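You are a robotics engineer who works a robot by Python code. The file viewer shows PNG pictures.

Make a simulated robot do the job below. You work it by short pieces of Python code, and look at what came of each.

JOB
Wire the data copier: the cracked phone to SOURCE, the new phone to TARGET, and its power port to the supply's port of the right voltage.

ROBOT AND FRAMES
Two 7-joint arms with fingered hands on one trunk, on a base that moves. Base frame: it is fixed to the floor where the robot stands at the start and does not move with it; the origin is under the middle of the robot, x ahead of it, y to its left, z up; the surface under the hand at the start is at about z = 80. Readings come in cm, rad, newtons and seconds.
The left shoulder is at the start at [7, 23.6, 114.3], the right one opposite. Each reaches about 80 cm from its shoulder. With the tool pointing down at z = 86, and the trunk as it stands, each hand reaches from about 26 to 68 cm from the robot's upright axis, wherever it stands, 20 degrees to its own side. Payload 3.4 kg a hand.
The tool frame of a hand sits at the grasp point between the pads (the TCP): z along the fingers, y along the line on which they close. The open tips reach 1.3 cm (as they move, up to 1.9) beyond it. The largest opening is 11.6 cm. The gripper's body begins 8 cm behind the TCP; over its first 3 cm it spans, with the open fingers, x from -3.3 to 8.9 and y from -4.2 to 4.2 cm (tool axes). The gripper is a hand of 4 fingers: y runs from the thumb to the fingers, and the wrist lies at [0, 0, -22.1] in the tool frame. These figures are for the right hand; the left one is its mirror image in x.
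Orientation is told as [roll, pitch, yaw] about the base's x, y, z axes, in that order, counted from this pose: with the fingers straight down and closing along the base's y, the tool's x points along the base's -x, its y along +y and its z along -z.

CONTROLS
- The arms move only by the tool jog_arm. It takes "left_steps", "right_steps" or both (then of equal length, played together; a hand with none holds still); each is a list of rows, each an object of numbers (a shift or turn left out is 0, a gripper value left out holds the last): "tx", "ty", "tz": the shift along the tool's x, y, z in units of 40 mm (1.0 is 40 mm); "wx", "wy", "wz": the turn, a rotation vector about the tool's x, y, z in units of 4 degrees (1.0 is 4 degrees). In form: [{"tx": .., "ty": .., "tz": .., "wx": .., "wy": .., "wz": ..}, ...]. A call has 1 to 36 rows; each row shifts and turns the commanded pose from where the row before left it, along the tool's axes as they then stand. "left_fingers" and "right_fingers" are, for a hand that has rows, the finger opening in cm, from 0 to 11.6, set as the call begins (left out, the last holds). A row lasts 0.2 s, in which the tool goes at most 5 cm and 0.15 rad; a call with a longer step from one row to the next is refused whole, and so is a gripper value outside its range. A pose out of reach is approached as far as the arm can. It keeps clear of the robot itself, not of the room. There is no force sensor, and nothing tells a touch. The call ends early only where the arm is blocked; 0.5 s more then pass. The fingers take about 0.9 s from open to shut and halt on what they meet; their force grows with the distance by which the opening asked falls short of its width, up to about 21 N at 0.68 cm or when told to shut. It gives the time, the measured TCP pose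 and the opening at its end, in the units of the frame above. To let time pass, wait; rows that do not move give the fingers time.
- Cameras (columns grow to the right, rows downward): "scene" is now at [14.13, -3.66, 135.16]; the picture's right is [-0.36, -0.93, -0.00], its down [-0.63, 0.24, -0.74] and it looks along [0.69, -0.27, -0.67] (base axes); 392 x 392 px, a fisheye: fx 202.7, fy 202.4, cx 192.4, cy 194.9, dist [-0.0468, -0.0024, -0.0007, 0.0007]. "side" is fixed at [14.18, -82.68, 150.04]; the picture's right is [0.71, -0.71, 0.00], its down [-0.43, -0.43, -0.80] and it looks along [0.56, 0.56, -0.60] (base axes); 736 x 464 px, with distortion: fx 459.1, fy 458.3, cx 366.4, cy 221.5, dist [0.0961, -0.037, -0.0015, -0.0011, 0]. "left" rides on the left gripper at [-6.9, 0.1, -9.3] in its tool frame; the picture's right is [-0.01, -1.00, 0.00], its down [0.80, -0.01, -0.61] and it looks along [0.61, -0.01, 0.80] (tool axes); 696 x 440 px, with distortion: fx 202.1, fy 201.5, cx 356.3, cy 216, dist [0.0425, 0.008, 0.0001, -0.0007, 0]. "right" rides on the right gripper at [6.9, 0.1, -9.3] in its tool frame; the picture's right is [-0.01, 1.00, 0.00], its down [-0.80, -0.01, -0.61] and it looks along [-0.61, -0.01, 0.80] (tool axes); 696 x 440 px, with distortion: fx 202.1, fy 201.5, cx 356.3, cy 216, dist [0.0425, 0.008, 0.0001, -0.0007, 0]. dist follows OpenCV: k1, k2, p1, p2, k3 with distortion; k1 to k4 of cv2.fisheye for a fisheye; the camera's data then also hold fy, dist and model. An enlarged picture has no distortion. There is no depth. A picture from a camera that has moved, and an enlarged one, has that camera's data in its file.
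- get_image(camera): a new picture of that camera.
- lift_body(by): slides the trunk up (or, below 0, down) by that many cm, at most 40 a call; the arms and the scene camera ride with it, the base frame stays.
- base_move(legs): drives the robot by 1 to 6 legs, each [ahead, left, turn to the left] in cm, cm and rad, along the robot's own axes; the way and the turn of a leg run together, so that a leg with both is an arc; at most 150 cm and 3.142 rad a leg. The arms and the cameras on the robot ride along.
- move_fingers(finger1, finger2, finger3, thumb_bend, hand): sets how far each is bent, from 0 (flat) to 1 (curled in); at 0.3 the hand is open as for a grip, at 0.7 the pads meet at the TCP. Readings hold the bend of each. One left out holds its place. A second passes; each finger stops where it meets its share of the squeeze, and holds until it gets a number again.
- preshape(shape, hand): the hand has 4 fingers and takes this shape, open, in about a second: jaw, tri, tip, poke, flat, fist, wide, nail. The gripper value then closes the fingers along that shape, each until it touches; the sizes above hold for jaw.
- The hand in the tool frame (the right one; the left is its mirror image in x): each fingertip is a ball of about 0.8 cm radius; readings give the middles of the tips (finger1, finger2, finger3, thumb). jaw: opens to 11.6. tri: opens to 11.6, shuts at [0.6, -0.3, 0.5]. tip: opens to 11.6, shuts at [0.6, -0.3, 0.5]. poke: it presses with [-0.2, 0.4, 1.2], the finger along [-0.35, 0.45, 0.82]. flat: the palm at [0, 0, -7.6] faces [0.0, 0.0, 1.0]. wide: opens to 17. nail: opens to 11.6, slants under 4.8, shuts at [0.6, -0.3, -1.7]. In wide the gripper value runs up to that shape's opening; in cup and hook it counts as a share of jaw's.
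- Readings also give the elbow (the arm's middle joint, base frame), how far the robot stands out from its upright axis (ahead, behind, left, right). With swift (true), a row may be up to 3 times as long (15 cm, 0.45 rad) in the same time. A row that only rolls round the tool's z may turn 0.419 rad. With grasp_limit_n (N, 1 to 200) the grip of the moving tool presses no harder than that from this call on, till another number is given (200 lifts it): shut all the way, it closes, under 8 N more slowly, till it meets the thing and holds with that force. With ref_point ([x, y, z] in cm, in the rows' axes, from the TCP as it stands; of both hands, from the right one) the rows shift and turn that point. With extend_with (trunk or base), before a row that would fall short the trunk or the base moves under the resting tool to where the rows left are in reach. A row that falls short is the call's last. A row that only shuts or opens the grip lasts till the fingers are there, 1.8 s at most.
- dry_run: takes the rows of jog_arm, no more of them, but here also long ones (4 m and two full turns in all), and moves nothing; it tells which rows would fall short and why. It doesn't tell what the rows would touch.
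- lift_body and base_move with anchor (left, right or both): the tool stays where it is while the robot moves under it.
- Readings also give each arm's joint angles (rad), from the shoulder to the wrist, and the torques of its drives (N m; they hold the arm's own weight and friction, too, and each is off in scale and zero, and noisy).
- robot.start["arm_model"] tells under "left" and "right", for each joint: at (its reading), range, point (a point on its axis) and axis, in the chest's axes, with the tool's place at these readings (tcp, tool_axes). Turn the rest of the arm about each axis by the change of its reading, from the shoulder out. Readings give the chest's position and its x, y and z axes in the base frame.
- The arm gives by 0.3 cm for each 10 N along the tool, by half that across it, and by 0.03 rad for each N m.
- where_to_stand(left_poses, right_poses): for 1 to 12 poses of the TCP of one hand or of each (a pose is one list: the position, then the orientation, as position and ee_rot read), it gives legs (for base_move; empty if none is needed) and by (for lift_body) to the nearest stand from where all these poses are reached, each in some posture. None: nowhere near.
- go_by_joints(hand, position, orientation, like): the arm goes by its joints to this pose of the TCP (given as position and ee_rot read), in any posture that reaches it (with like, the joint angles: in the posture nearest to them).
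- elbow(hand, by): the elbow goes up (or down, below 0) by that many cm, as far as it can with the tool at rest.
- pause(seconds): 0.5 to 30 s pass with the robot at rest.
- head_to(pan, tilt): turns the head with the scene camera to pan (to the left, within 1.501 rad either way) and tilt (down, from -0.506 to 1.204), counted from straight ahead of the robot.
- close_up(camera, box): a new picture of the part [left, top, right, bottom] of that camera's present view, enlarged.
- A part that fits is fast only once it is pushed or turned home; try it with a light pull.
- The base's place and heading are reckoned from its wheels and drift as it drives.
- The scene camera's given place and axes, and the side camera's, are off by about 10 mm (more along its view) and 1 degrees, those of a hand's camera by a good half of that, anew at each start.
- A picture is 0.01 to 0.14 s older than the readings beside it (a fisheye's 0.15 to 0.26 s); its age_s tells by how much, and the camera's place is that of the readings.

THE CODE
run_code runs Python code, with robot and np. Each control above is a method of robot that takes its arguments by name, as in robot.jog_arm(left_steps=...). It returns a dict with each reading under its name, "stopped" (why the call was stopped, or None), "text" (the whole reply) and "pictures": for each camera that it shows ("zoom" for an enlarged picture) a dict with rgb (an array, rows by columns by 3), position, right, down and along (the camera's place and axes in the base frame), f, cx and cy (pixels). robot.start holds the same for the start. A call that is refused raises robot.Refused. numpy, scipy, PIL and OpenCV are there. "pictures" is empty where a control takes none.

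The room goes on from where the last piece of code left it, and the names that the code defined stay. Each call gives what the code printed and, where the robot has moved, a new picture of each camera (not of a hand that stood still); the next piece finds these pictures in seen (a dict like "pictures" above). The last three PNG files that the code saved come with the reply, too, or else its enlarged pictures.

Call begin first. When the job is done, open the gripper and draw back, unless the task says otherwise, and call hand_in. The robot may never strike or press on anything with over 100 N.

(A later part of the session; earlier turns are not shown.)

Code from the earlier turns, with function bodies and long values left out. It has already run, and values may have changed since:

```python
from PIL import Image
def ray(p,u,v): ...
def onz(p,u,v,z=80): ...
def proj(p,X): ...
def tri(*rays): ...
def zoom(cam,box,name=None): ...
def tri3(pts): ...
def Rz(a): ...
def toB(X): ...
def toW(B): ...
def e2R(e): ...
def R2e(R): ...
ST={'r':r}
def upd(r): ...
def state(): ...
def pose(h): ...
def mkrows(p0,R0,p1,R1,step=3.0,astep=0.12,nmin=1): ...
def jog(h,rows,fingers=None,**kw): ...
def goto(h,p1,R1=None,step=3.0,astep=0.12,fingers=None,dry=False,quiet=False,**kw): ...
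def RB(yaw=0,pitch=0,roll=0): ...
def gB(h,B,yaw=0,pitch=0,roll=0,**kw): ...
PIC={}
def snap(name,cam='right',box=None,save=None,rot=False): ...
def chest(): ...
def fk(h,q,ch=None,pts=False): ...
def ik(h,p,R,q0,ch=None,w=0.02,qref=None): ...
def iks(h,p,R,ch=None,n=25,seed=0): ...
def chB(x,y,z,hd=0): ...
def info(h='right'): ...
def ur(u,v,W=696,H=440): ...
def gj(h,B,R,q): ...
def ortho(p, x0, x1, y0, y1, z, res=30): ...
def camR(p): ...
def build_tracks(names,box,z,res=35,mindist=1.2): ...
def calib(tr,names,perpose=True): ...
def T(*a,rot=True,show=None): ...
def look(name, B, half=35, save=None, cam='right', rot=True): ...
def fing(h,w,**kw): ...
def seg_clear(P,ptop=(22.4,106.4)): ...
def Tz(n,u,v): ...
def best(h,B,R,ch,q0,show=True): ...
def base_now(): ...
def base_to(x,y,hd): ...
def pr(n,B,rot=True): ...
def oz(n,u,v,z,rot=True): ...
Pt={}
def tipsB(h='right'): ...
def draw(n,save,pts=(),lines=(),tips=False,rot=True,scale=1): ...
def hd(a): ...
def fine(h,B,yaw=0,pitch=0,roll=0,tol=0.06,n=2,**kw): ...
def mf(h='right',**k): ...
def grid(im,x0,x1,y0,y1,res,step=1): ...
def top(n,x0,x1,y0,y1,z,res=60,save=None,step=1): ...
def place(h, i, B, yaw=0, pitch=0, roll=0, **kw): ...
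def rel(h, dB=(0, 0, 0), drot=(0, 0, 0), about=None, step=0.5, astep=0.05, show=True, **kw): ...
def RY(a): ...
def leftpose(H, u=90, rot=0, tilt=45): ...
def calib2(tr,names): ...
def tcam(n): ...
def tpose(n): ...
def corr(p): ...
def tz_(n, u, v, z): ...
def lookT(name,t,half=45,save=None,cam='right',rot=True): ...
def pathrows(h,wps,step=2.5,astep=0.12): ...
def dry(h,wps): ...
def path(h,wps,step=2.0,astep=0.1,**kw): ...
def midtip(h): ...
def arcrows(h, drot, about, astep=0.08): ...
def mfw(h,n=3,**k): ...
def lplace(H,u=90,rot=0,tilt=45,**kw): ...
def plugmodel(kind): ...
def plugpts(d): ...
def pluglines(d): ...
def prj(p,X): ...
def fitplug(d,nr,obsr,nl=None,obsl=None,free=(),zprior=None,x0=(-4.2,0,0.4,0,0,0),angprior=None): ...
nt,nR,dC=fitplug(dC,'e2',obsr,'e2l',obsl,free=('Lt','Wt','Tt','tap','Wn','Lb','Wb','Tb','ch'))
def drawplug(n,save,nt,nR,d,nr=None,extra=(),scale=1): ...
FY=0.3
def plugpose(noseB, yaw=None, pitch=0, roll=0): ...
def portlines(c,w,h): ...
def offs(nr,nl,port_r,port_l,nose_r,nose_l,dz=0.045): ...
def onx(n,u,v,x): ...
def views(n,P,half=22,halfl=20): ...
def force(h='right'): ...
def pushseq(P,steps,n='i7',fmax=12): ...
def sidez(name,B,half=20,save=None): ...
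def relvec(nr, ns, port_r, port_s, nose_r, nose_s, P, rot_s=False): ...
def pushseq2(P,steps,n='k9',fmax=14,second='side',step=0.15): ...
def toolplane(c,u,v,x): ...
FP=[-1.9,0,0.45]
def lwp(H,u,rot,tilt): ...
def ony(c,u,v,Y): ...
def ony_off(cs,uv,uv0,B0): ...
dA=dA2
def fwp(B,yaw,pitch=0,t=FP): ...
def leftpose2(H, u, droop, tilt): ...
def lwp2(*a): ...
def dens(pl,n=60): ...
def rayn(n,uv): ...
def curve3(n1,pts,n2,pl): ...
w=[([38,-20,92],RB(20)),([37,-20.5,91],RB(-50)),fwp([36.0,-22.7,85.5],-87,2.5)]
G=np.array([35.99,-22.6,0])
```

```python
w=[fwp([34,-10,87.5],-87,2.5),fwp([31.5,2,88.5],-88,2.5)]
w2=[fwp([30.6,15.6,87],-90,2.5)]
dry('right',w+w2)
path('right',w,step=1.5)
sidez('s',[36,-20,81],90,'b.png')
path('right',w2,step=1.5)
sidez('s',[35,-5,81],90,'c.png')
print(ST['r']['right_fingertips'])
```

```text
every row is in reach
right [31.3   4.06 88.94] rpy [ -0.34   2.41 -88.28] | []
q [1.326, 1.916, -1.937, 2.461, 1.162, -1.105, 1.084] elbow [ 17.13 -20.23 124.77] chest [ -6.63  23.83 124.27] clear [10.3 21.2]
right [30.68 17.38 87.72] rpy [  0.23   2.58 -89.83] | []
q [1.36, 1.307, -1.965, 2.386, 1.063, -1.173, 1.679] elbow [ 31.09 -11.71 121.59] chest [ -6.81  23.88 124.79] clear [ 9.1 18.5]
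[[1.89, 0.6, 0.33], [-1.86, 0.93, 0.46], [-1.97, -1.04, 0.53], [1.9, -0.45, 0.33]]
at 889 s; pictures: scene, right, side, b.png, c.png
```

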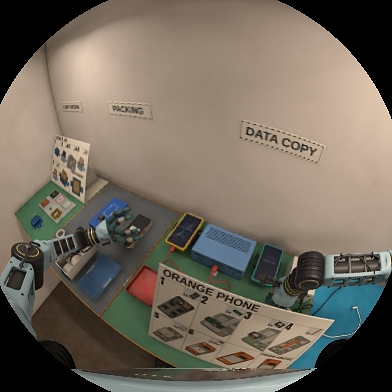

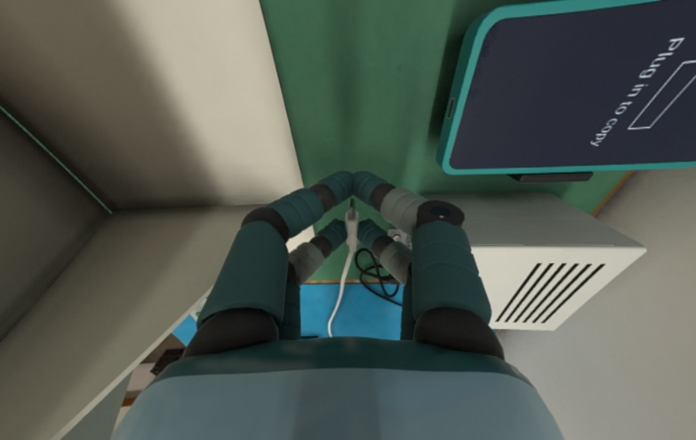

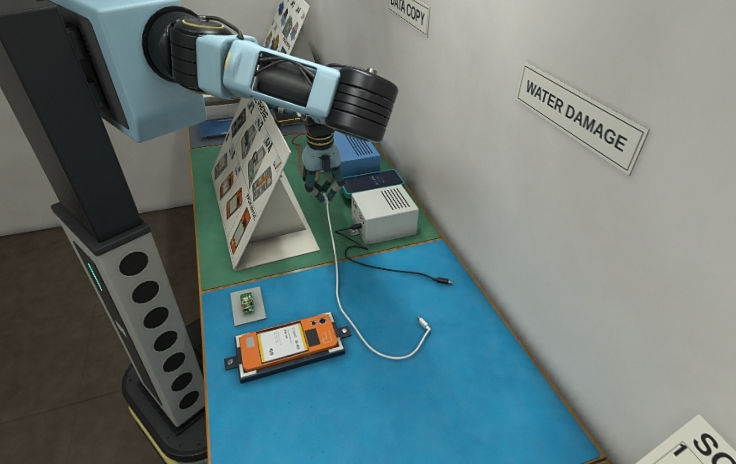

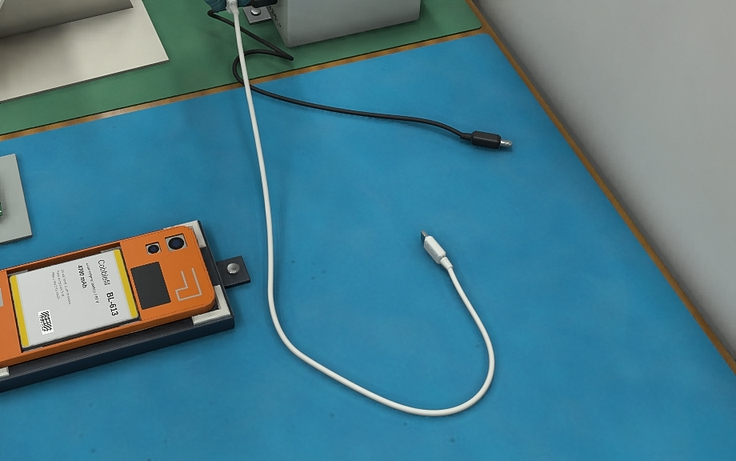

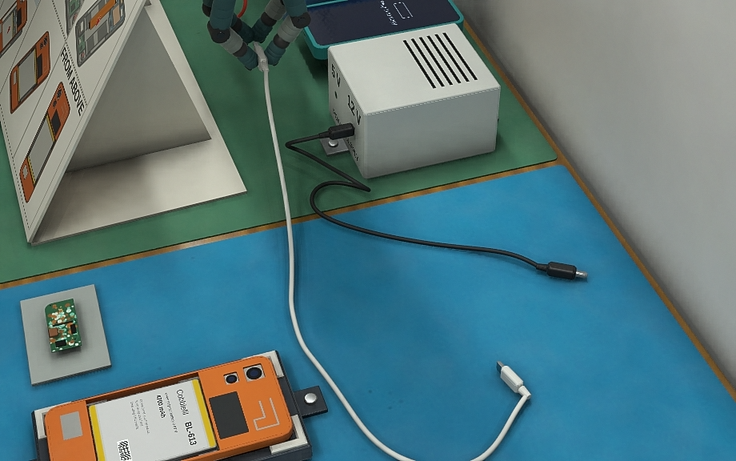

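```python
place('right',FP,[30.3,15.6,82.3],-90,2.5,n=0,step=1.0)
place('right',FP,[30.3,15.6,81.08],-90,2.5,n=0,step=0.3)
fing('right',1.3)
fing('right',2.2)
lookT('x',[-1.5,0,0.6],36,'a.png')
rel('right',[0.3,0,5],step=1.0)
sidez('s',[31,12,81],30,'c.png')
info()
```

```text
right at [30.24 17.5  82.79] err [-0.06  0.02 -0.04] ang [-0.15 -0.11 -0.17] None
right at [30.33 17.54 81.61] err [ 0.03  0.06 -0.  ] ang [0.25 0.11 0.18] None
tip w 1.27 bend [0.65, 0.65, 0.65, 0.66] tips [[1.92, 1.42, 0.51], [-1.83, 1.48, 0.44], [-1.95, -1.49, 0.46], [1.94, -1.39, 0.5]]
tip w 2.1 bend [0.62, 0.63, 0.63, 0.63] tips [[1.92, 1.93, 0.49], [-1.96, 1.92, 0.56], [-1.92, -1.96, 0.48], [1.88, -1.86, 0.53]]
right [30.66 17.52 86.52] rpy [ -0.11   2.81 -89.83] w 2.12
q [1.299, 1.292, -1.937, 2.356, 1.042, -1.15, 1.676] elbow [ 30.96 -11.78 121.26] chest [ -6.82  23.89 124.78] clear [ 8.8 18.2]
at 896 s; pictures: scene, right, side, a.png, c.png
```

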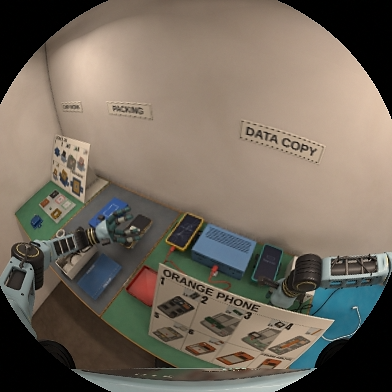

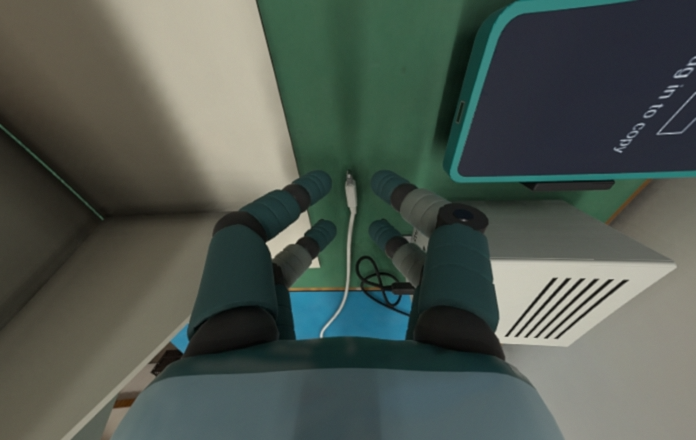

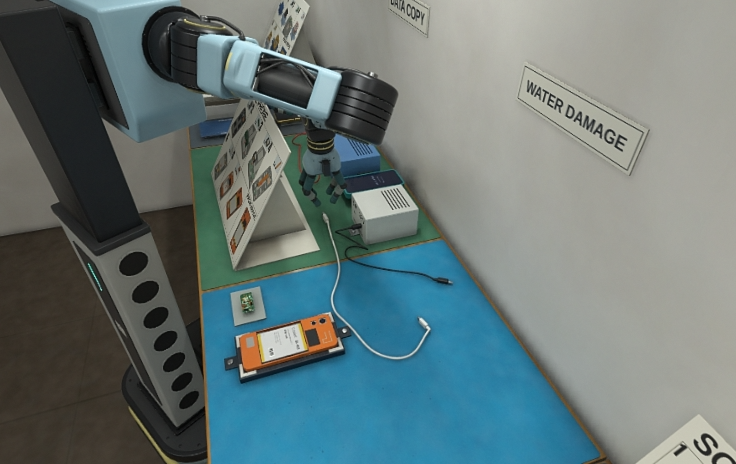

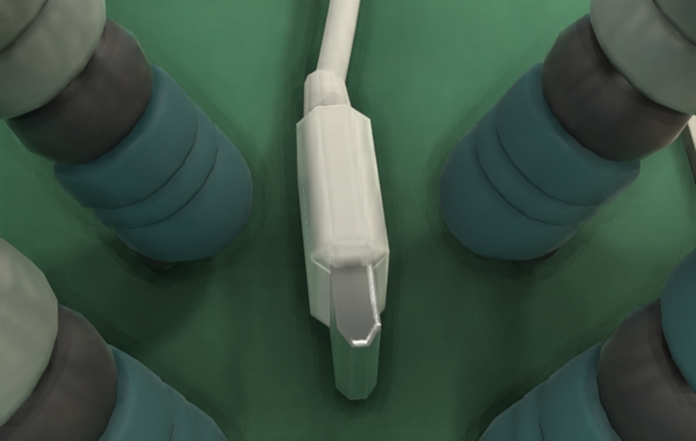

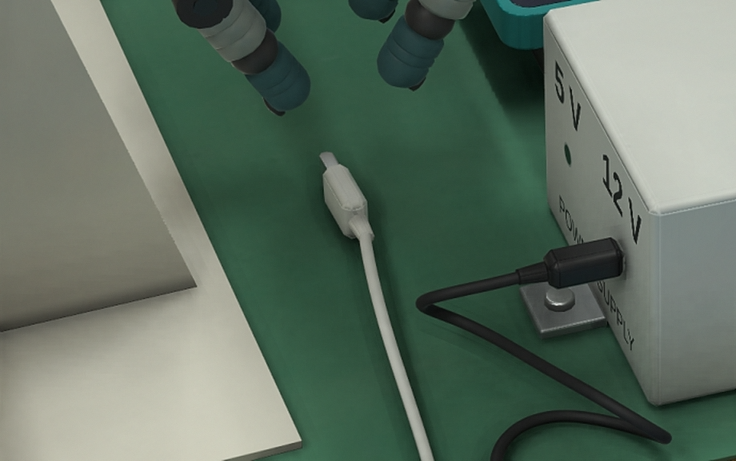

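```python
fing('right',0.0,grasp_limit_n=5)
w=[([32,24,91],RB(-60,3)),([33,36,92],RB(-20,8)),fwp([32,45.5,88],0,15),fwp([28.3,46,84],0,15)]
dry('right',w)
path('right',w,step=2.0,astep=0.12)
lookT('x',[-3,0,3],60,'a.png')
print(oz('x',348,220,80.2))
```

```text
tip w 0.0 bend [0.71, 0.71, 0.71, 0.7] tips [[1.9, 0.66, 0.51], [-1.85, 0.71, 0.51], [-1.88, -0.44, 0.48], [1.99, -0.48, 0.37]]
every row is in reach
right [26.65 45.88 84.82] rpy [-0.23 15.07 -0.27] | []
q [1.288, 0.182, -1.787, 1.367, 1.613, -1.223, 0.094] elbow [ 34.43  16.78 116.17] chest [ -6.79  24.13 124.44] clear [11.4 13.3]
[29.17 45.82 80.2 ]
at 903 s; pictures: scene, right, side, a.png
```

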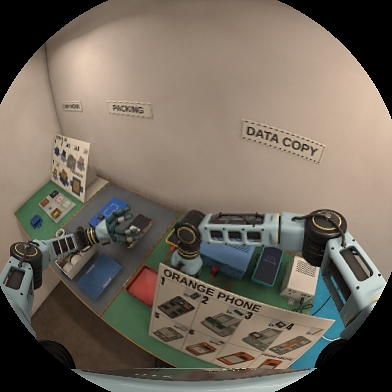

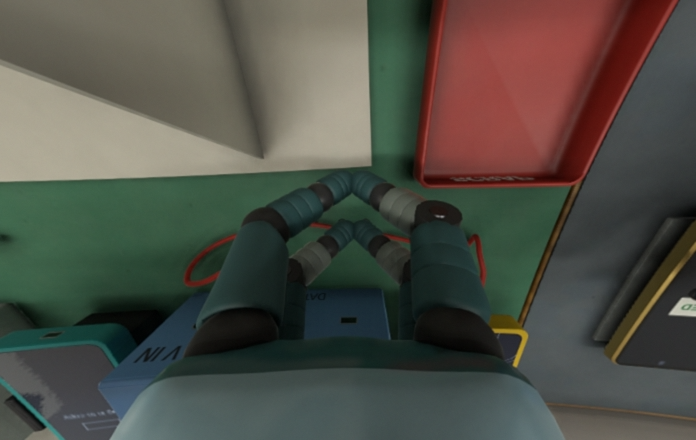

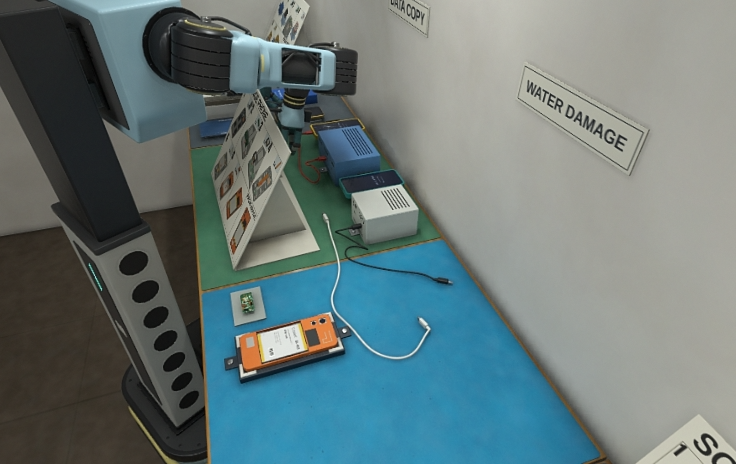

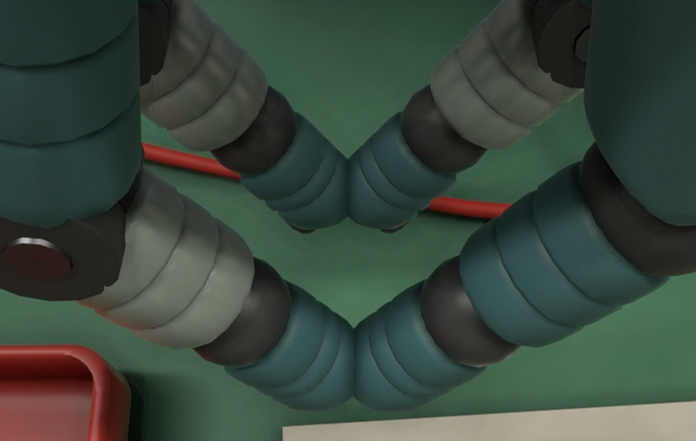

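```python
place('right',FP,[28.3,46,81.0],0,15,n=0,step=0.6)
rel('right',[3.9,0,0],step=0.35)
print(tipsB('right'),force())
rel('right',[-1.0,0,0.4],step=0.4)
rel('right',[0,0,5],step=1.0)
snap('ov');top('ov',24,38,36,58,80.2,res=36,save='c.png',step=2)
```

```text
right at [26.62 46.12 82.07] err [0.04 0.12 0.14] ang [-0.17  0.01 -0.17] None
right [30.34 46.12 81.99] rpy [ 0.11 15.36  0.3 ] w 0.0
[[28.37 46.77 82.  ]
 [31.98 46.84 81.01]
 [32.03 45.69 81.03]
 [28.32 45.63 82.16]] [ 0.16 -0.55]
right [29.26 46.09 82.35] rpy [ 0.06 15.36  0.3 ] w 0.0
right [29.36 46.13 87.31] rpy [ 0.11 15.36  0.3 ] w 0.0
at 909 s; pictures: scene, right, side, c.png
```

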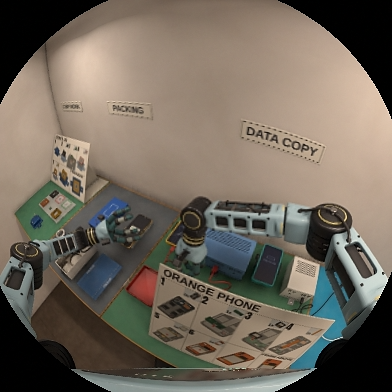

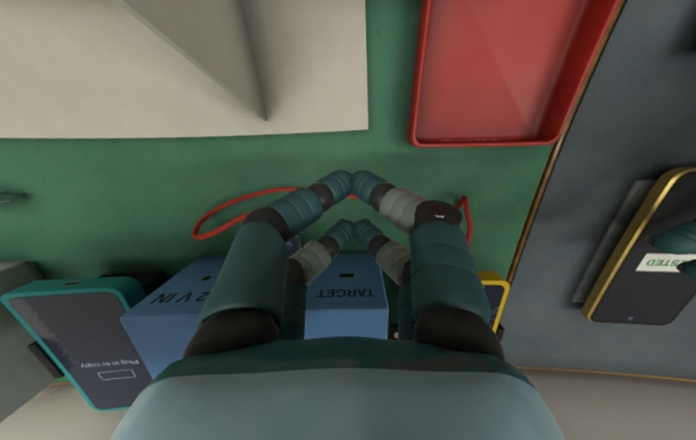

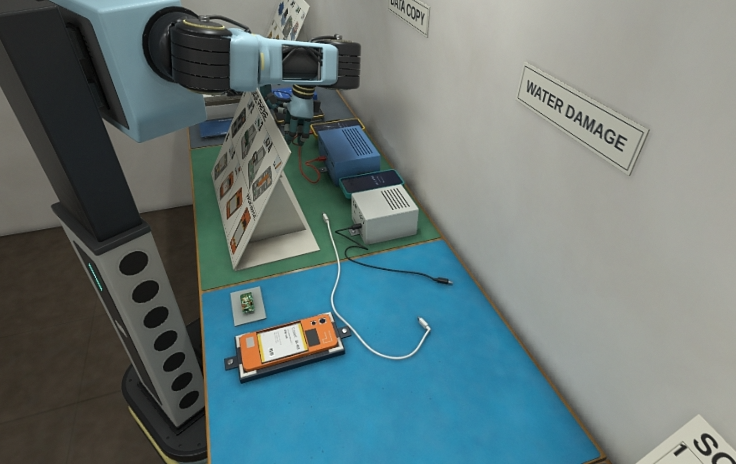

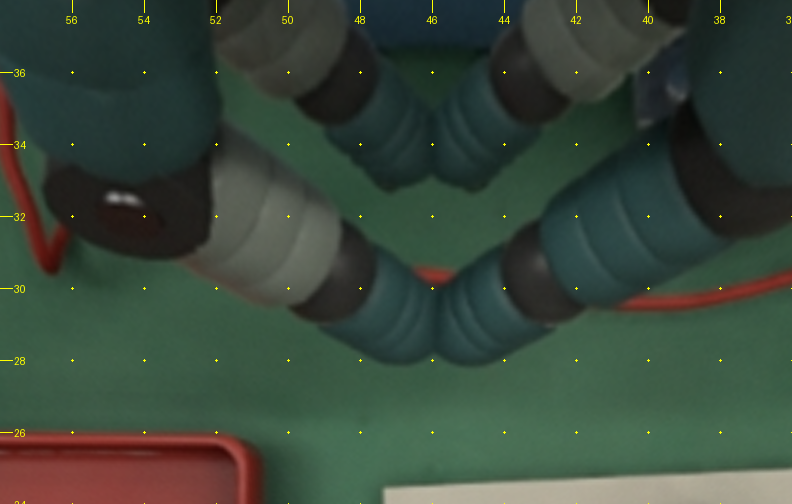

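```python
w=[([33,42,92],RB(-10,8)),([35,25,95],RB(-45,3)),([38,0,95],RB(-75,2)),([40,-17,91],RB(-88,2)),fwp([39.9,-22.3,85.5],-88,2.5)]
dry('right',w)
path('right',w,step=2.5,astep=0.12)
fing('right',1.9)
look('w2',[39.9,-22.2,80.8],40,'a.png')
top('w2',36,44,-27,-18,81.1,res=70,save='b.png')
path('left',[lwp([27,66,98],80,-90,20)],step=2.0)
p,R=leftpose([28,64,97],90,0,25)
q,e=ik('left',p,R,np.array([1.4,0.7,-1.7,1.2,-0.8,1.3,-0.3]));print(q,e)
gj('left',toB(p),R,q)
```

```text
every row is in reach
right [ 39.76 -20.58  86.07] rpy [  0.06   2.29 -87.99] | []
q [1.644, 2.093, -2.115, 1.653, 1.532, -1.087, 0.035] elbow [ 12.59 -21.05 121.98] chest [ -6.7   23.8  124.54] clear [27.8 21.5]
tip w 2.02 bend [0.64, 0.64, 0.64, 0.63] tips [[1.91, 1.73, 0.42], [-1.88, 1.78, 0.49], [-1.9, -1.68, 0.48], [1.89, -1.82, 0.49]]
left [27.41 68.07 98.19] rpy [-89.84   0.23  60.  ] | []
q [1.178, 1.192, -1.939, 1.531, -2.519, -0.908, 0.562] elbow [-14.1   74.55 119.  ] chest [ -6.73  23.81 124.54] clear [33.7 37.2]
[ 1.57  0.78 -1.83  1.31 -1.06  1.34 -0.08] 1.2601654350208626e-05
None [28.05 65.97 96.58]
q [1.611, 0.784, -1.874, 1.332, -1.03, 1.321, -0.082] elbow [ -1.41  73.41 124.5 ] chest [ -6.72  23.71 124.29] clear [28.5 34.7]
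at 923 s; pictures: scene, right, left, side, a.png, b.png
```

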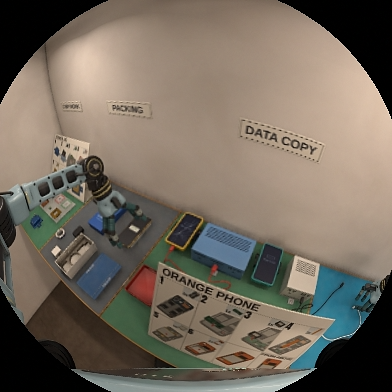

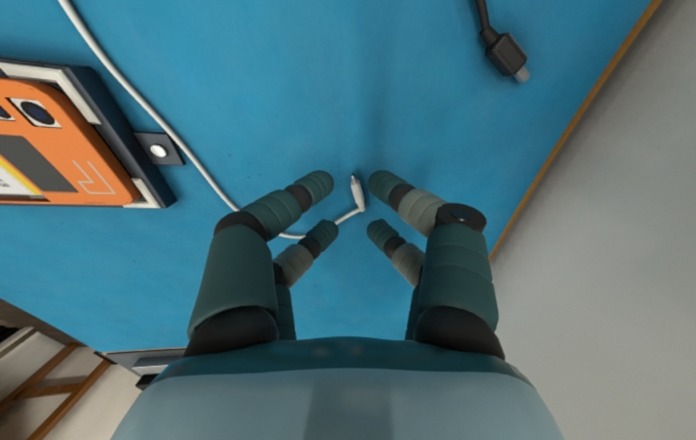

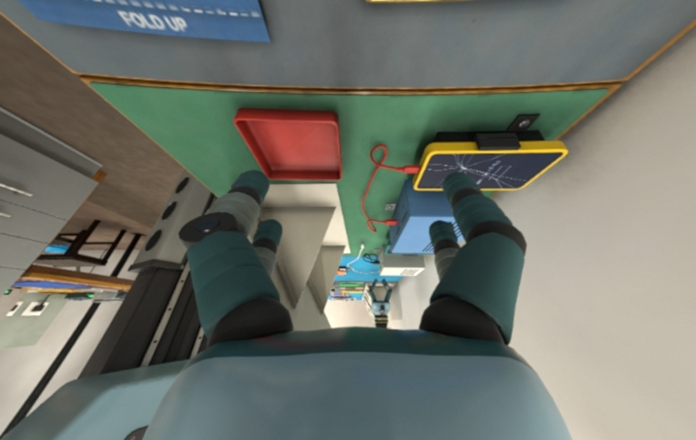

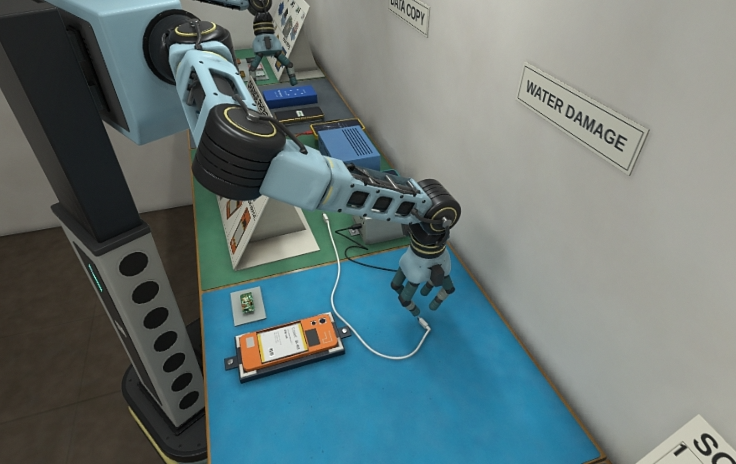

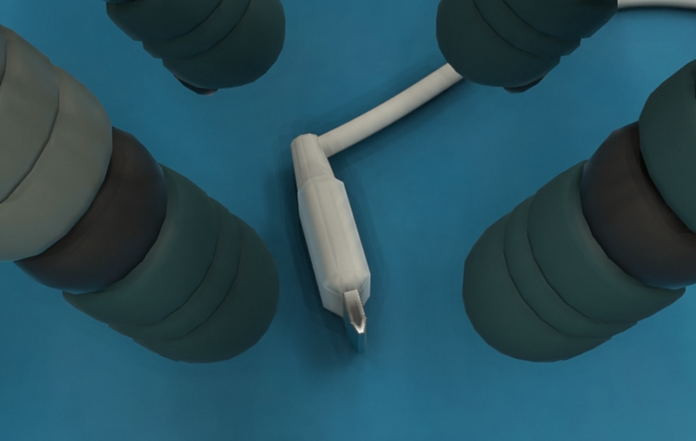

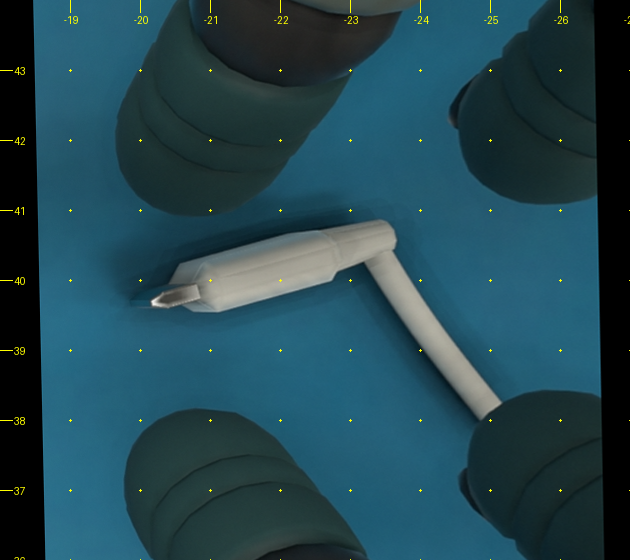

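```python
import inspect
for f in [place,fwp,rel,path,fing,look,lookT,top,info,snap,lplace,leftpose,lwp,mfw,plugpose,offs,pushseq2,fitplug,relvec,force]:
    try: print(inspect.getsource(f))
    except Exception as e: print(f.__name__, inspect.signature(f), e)
snap(); info('right'); info('left')
```

```text
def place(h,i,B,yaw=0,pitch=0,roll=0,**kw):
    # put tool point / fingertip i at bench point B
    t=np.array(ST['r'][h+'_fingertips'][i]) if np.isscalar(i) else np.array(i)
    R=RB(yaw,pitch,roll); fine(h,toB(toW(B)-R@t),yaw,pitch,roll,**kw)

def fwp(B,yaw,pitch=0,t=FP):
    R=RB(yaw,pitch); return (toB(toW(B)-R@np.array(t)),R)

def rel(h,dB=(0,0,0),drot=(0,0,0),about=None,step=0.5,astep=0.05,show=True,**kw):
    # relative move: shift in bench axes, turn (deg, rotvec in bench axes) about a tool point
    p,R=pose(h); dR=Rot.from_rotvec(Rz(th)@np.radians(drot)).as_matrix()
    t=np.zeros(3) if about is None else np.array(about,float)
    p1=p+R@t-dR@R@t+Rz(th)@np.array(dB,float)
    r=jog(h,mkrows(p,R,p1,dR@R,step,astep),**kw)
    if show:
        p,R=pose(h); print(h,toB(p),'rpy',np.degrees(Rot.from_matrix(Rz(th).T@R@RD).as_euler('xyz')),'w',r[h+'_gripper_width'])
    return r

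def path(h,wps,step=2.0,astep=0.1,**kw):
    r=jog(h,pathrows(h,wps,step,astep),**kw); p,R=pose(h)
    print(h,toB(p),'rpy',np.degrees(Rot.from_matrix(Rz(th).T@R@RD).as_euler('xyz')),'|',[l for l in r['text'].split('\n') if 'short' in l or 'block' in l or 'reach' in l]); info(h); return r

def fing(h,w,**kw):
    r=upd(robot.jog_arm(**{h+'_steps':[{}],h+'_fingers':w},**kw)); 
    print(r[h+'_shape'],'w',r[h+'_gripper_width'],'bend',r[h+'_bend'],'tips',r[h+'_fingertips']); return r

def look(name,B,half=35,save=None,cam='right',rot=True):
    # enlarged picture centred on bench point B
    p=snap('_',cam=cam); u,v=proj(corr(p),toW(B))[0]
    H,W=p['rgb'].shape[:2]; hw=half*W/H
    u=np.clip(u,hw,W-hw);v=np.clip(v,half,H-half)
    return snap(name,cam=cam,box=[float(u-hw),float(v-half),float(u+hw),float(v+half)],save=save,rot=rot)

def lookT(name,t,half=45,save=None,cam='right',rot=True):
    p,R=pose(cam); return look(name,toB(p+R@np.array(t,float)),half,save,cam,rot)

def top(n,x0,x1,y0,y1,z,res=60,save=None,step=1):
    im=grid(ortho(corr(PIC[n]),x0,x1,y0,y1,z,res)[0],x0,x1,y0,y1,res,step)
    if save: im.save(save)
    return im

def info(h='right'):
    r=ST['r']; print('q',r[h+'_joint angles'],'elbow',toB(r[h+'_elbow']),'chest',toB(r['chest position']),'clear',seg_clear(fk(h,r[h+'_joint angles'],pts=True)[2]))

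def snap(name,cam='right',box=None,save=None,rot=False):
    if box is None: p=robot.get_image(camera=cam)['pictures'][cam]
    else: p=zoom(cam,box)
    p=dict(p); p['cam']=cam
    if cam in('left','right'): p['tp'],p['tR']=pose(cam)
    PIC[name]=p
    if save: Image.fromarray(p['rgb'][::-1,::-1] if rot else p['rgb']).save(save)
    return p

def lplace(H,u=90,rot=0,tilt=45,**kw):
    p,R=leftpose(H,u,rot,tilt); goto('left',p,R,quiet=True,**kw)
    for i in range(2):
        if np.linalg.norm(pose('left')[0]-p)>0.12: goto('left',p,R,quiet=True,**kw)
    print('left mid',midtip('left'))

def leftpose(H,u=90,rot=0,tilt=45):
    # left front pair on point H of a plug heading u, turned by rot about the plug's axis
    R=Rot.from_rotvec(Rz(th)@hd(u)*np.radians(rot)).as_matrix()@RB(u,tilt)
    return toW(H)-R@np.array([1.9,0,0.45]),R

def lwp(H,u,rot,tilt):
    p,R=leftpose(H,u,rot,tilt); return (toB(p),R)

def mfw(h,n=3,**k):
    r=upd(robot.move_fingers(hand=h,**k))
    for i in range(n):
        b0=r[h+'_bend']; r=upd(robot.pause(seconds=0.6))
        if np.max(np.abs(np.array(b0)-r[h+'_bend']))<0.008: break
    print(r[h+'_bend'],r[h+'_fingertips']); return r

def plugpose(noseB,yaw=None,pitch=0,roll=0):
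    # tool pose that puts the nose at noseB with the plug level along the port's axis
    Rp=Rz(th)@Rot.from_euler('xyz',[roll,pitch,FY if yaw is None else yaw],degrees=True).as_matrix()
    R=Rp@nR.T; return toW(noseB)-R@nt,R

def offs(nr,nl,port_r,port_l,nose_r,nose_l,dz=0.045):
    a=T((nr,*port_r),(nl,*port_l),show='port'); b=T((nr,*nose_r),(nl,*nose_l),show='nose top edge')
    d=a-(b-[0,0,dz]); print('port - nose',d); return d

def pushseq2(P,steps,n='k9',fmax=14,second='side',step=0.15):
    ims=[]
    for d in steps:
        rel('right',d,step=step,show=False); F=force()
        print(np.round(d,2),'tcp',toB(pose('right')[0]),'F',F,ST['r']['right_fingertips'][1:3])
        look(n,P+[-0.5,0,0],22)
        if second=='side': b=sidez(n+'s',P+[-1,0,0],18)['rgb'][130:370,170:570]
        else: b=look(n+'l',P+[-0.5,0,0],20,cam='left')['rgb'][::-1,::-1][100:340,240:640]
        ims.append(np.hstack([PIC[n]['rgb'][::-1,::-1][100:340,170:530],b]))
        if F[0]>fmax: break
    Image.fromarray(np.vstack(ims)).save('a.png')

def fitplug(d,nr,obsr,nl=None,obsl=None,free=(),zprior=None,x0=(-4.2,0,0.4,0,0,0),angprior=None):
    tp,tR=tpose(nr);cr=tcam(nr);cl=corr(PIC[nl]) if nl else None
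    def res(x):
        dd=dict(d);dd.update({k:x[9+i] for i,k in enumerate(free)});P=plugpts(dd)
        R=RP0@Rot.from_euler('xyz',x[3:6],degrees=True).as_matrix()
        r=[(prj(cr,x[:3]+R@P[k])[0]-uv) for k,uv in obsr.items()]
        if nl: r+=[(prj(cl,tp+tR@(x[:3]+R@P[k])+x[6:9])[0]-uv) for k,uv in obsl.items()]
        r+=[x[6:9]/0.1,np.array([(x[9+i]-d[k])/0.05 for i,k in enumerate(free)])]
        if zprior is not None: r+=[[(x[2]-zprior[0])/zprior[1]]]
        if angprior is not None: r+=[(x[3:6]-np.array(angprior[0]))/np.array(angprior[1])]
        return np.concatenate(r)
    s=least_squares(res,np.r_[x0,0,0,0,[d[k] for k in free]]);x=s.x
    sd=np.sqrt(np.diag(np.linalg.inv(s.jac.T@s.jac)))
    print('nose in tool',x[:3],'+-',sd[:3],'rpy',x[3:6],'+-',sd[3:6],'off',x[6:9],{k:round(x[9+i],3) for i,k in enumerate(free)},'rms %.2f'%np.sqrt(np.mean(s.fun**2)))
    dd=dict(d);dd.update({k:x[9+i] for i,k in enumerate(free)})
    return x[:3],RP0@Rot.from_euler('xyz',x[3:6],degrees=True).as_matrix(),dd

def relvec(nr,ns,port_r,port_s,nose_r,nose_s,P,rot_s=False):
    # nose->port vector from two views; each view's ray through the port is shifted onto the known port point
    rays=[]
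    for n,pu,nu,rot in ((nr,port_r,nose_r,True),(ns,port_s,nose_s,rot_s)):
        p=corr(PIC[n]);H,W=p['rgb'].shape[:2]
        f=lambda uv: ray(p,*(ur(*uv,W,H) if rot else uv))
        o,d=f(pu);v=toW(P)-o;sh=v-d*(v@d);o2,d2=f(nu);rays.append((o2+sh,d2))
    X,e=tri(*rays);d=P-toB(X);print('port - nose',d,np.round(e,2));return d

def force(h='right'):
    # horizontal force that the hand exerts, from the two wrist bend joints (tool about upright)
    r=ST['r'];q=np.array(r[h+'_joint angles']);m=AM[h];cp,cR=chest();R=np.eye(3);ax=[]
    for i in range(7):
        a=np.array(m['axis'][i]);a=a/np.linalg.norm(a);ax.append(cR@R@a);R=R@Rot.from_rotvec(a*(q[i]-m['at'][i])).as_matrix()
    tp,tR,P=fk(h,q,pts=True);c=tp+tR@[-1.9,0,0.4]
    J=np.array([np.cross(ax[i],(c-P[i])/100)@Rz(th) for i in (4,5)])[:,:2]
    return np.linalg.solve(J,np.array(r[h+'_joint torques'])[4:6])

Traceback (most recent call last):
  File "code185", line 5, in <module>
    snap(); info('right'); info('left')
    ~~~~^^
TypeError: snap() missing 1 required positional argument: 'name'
at 923 s; pictures: none, as the robot has not moved
```

```python
snap('w0',save='b.png',rot=True); info('right'); print(toB(pose('right')[0]), tipsB('right'))
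look('w1',[40.1,-21.8,80.7],70,save='c.png')
top('w1',36,45,-27,-17,80.9,res=70,save='a.png')
print(dC,dA,Pt,FY)
```

```text
q [1.641, 2.098, -2.105, 1.658, 1.532, -1.096, 0.035] elbow [ 12.41 -20.92 121.96] chest [ -6.72  23.71 124.29] clear [27.8 21.3]
[ 39.77 -20.58  86.06] [[ 41.43 -18.59  85.72]
 [ 41.61 -22.37  85.5 ]
 [ 37.99 -22.49  85.45]
 [ 37.88 -18.74  85.64]]
{'Lt': np.float64(0.652442883160544), 'Wt': np.float64(0.8142437281446265), 'Tt': np.float64(0.2423943000036176), 'tap': np.float64(0.203872558492331), 'Wn': np.float64(0.7267787694080277), 'Tn': 0.09, 'Lb': np.float64(2.141065050287048), 'Wb': np.float64(1.2398517290774904), 'Tb': np.float64(0.7222004753999911), 'ch': np.float64(0.2506090776959359)} {'Lt': np.float64(0.9956088843134517), 'Wt': np.float64(1.1402855226541255), 'Tt': np.float64(0.4545835210484034), 'tap': np.float64(0.22255845430773466), 'Wn': np.float64(1.0888312720492903), 'Tn': np.float64(0.1693925077096882), 'Lb': np.float64(2.3072817276583364), 'Wb': np.float64(1.5570290097675774), 'Tb': 0.92, 'ch': np.float64(0.2921970477202646)} {'target': array([36.81, 45.36, 83.84]), 'source': array([36.6 , 39.14, 84.15]), 'yel': array([36.82, 55.72, 83.87]), 'pin': array([36.71, 32.99, 84.06]), 'teal': array([36.89, 22.73, 83.81]), 'p12': array([36.93,  6.43, 83.83])} 0.3
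at 923 s; pictures: b.png, c.png, a.png
```

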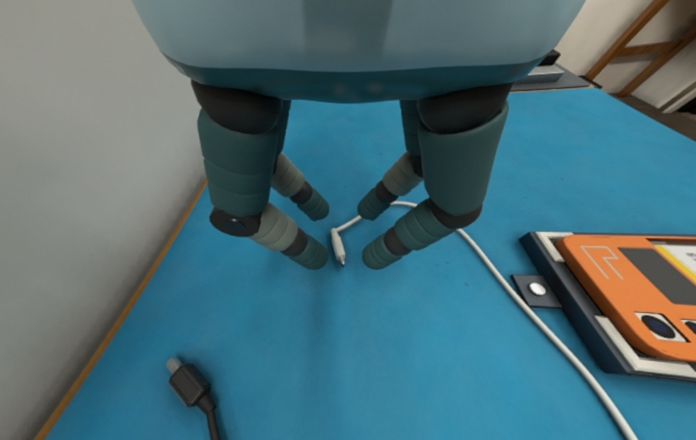

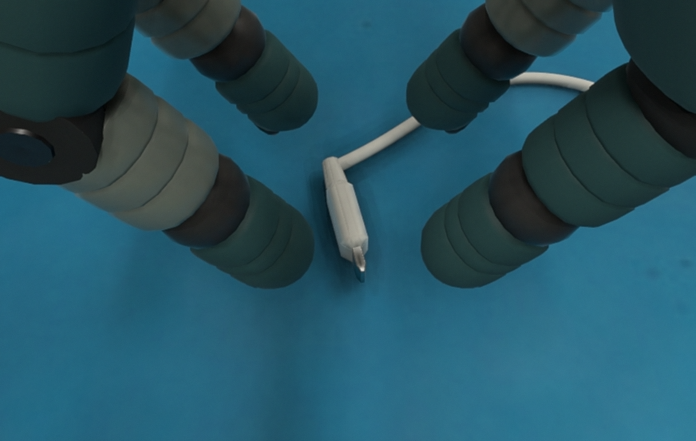

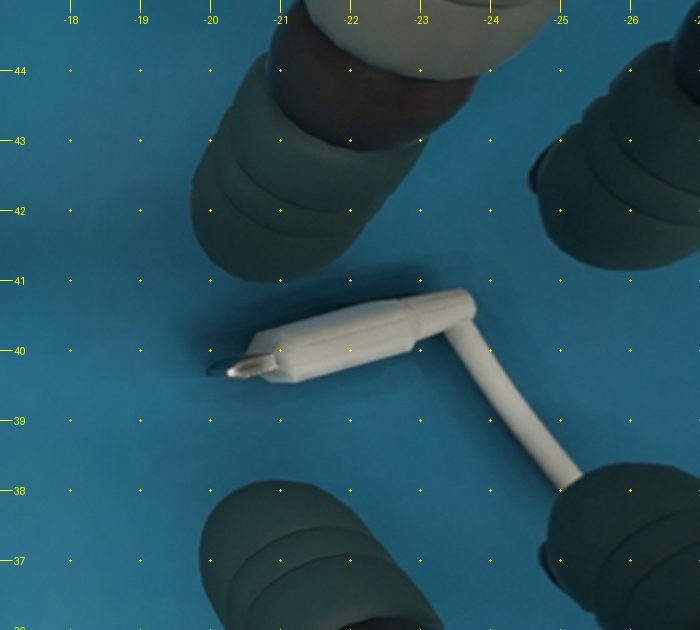

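```python
place('right',FP,[40.1,-21.8,82.6],-75,0,step=1.0)
info('right');print(tipsB('right'))
look('w2',[40.1,-21.8,80.7],50,save='c.png')
im=top('w2',36,45,-27,-17,80.9,res=70,save='a.png')
print(T(('w1',359,281),('w2',348,300)))
```

```text
right at [ 39.71 -19.94  82.91] err [ 0.1   0.03 -0.14] ang [0.28 0.07 0.13] None
q [1.627, 2.026, -2.206, 1.639, 1.503, -0.988, -0.124] elbow [ 13.78 -20.74 122.13] chest [ -6.7   23.72 124.29] clear [26.8 21.2]
[[ 40.88 -17.64  82.5 ]
 [ 41.92 -21.28  82.41]
 [ 38.42 -22.22  82.37]
 [ 37.46 -18.58  82.43]]
[ 39.7  -19.91  81.13]
at 925 s; pictures: scene, right, side, c.png, a.png
```

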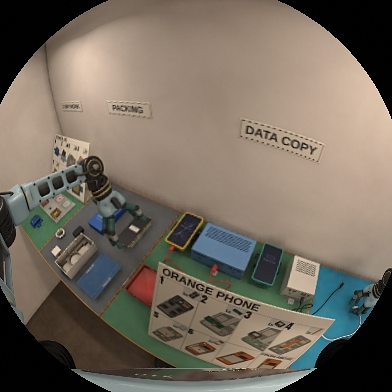

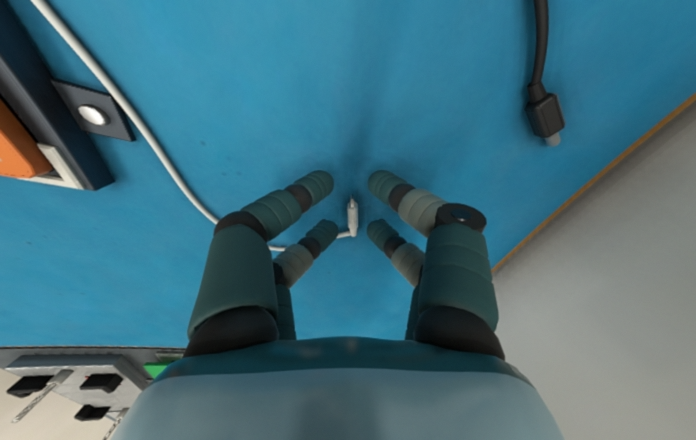

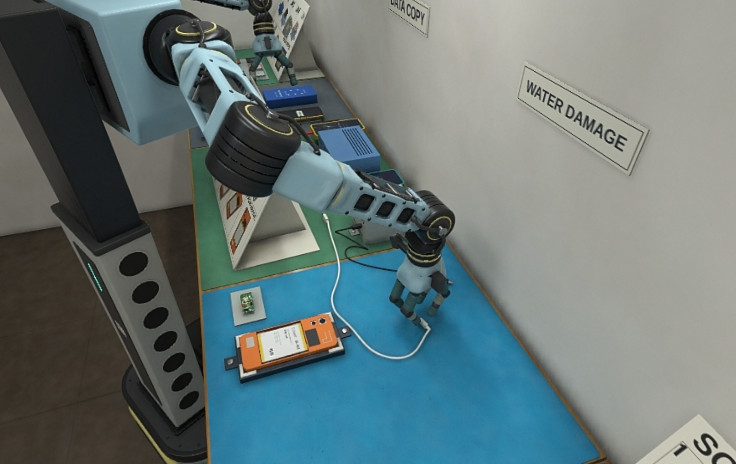

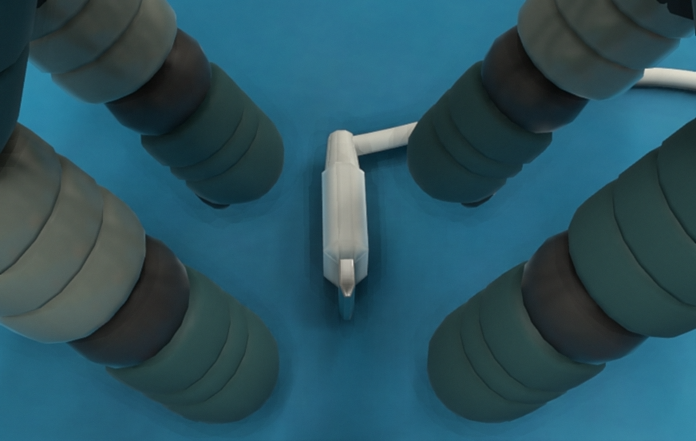

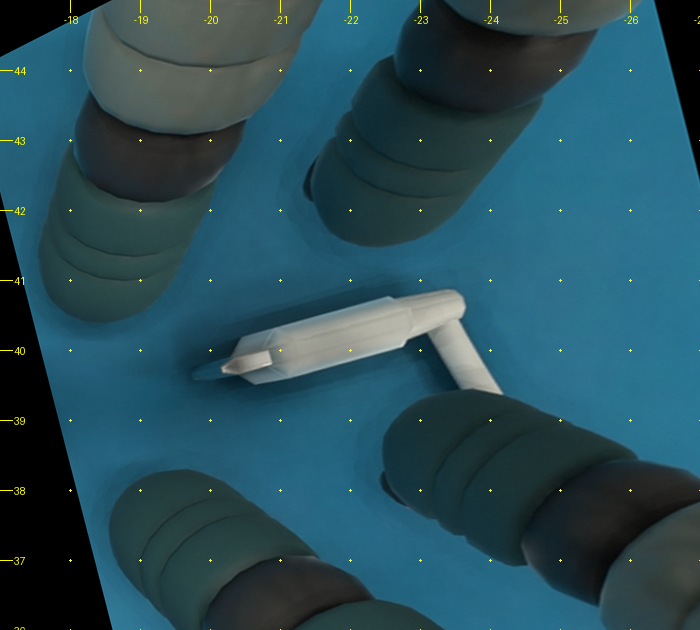

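```python
place('right',FP,[40.06,-21.65,81.05],-75,0,step=0.5)
print(tipsB('right'))
fing('right',1.3)
print(tipsB('right'))
lookT('w3',[-1.9,0,0.5],40,save='c.png')
sidez('s3',[40.1,-21.6,81],14,save='b.png')
```

```text
right at [ 39.36 -19.9   81.39] err [-0.2  -0.08 -0.11] ang [-0.2   0.07 -0.39] None
[[ 40.56 -17.61  80.96]
 [ 41.56 -21.27  80.9 ]
 [ 38.05 -22.17  80.87]
 [ 37.13 -18.53  80.9 ]]
tip w 1.31 bend [0.7, 0.69, 0.69, 0.66] tips [[1.93, 0.96, 0.13], [-1.83, 1.07, 0.33], [-1.92, -0.98, 0.31], [1.85, -1.14, 0.22]]
[[ 39.82 -17.79  81.25]
 [ 40.87 -21.4   81.06]
 [ 38.91 -22.01  81.09]
 [ 37.81 -18.4   81.17]]
at 929 s; pictures: scene, right, side, c.png, b.png
```

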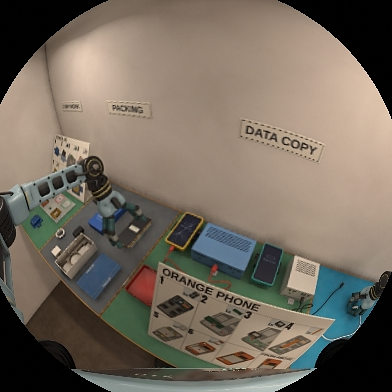

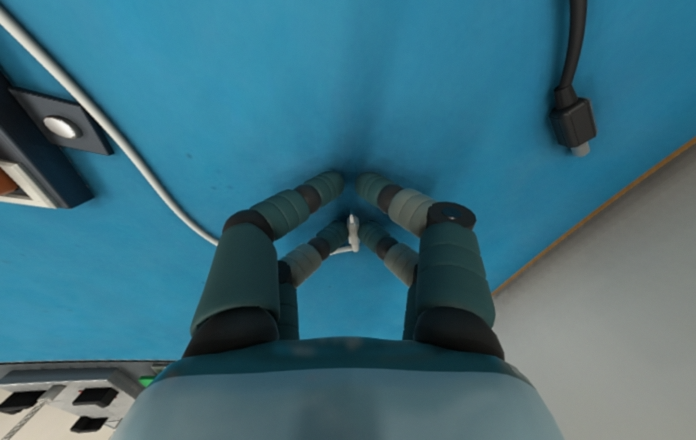

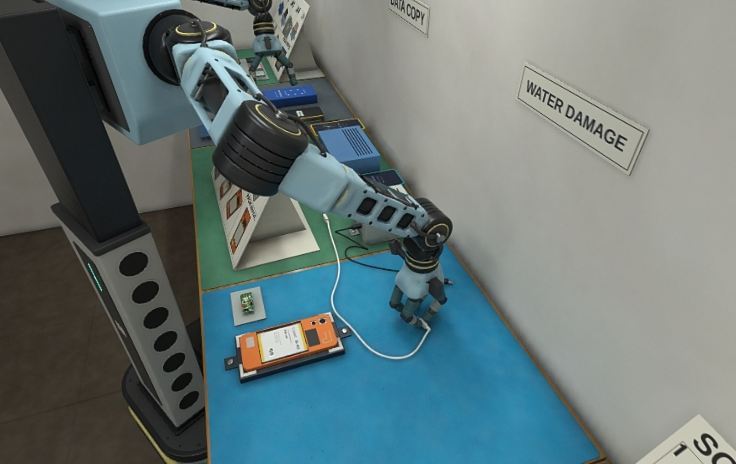

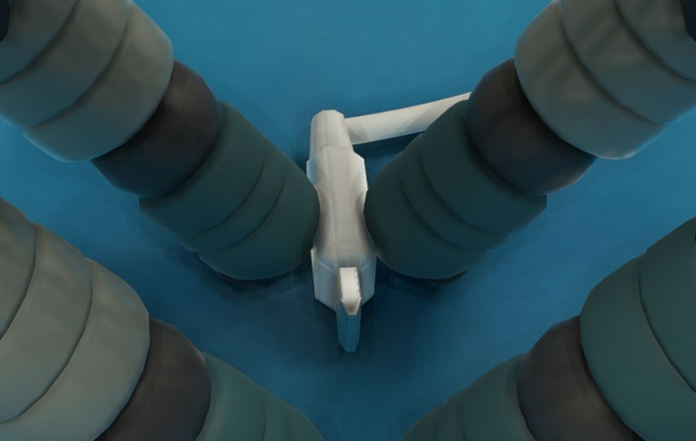

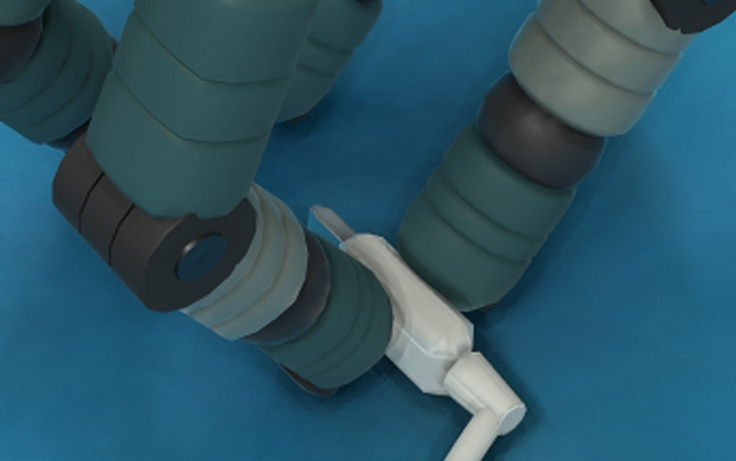

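```python
rel('right',[0,0,0.1],step=0.1)
fing('right',0,grasp_limit_n=8)
lookT('w4',[-1.9,0,0.5],40)
rel('right',[0,0,2.0],step=0.4)
print(ST['r']['right_fingertips'])
lookT('w5',[-1.9,0,0.5],40)
Image.fromarray(np.vstack([PIC[k]['rgb'][::-1,::-1] for k in('w4','w5')])).save('c.png')
sidez('s3',[40.1,-21.6,83],14,save='b.png')
```

```text
right [ 39.51 -19.92  81.48] rpy [ -0.11  -0.17 -75.39] w 1.21
tip w 0.0 bend [0.71, 0.69, 0.69, 0.7] tips [[1.96, 0.68, 0.43], [-1.83, 0.97, 0.46], [-2.03, -1.06, 0.47], [1.92, -0.42, 0.38]]
right [ 39.49 -19.96  83.44] rpy [ -0.11  -0.17 -75.5 ] w 0.0
[[1.92, 0.59, 0.44], [-1.93, 0.92, 0.53], [-1.92, -0.94, 0.48], [1.92, -0.42, 0.38]]
at 932 s; pictures: scene, right, side, c.png, b.png
```

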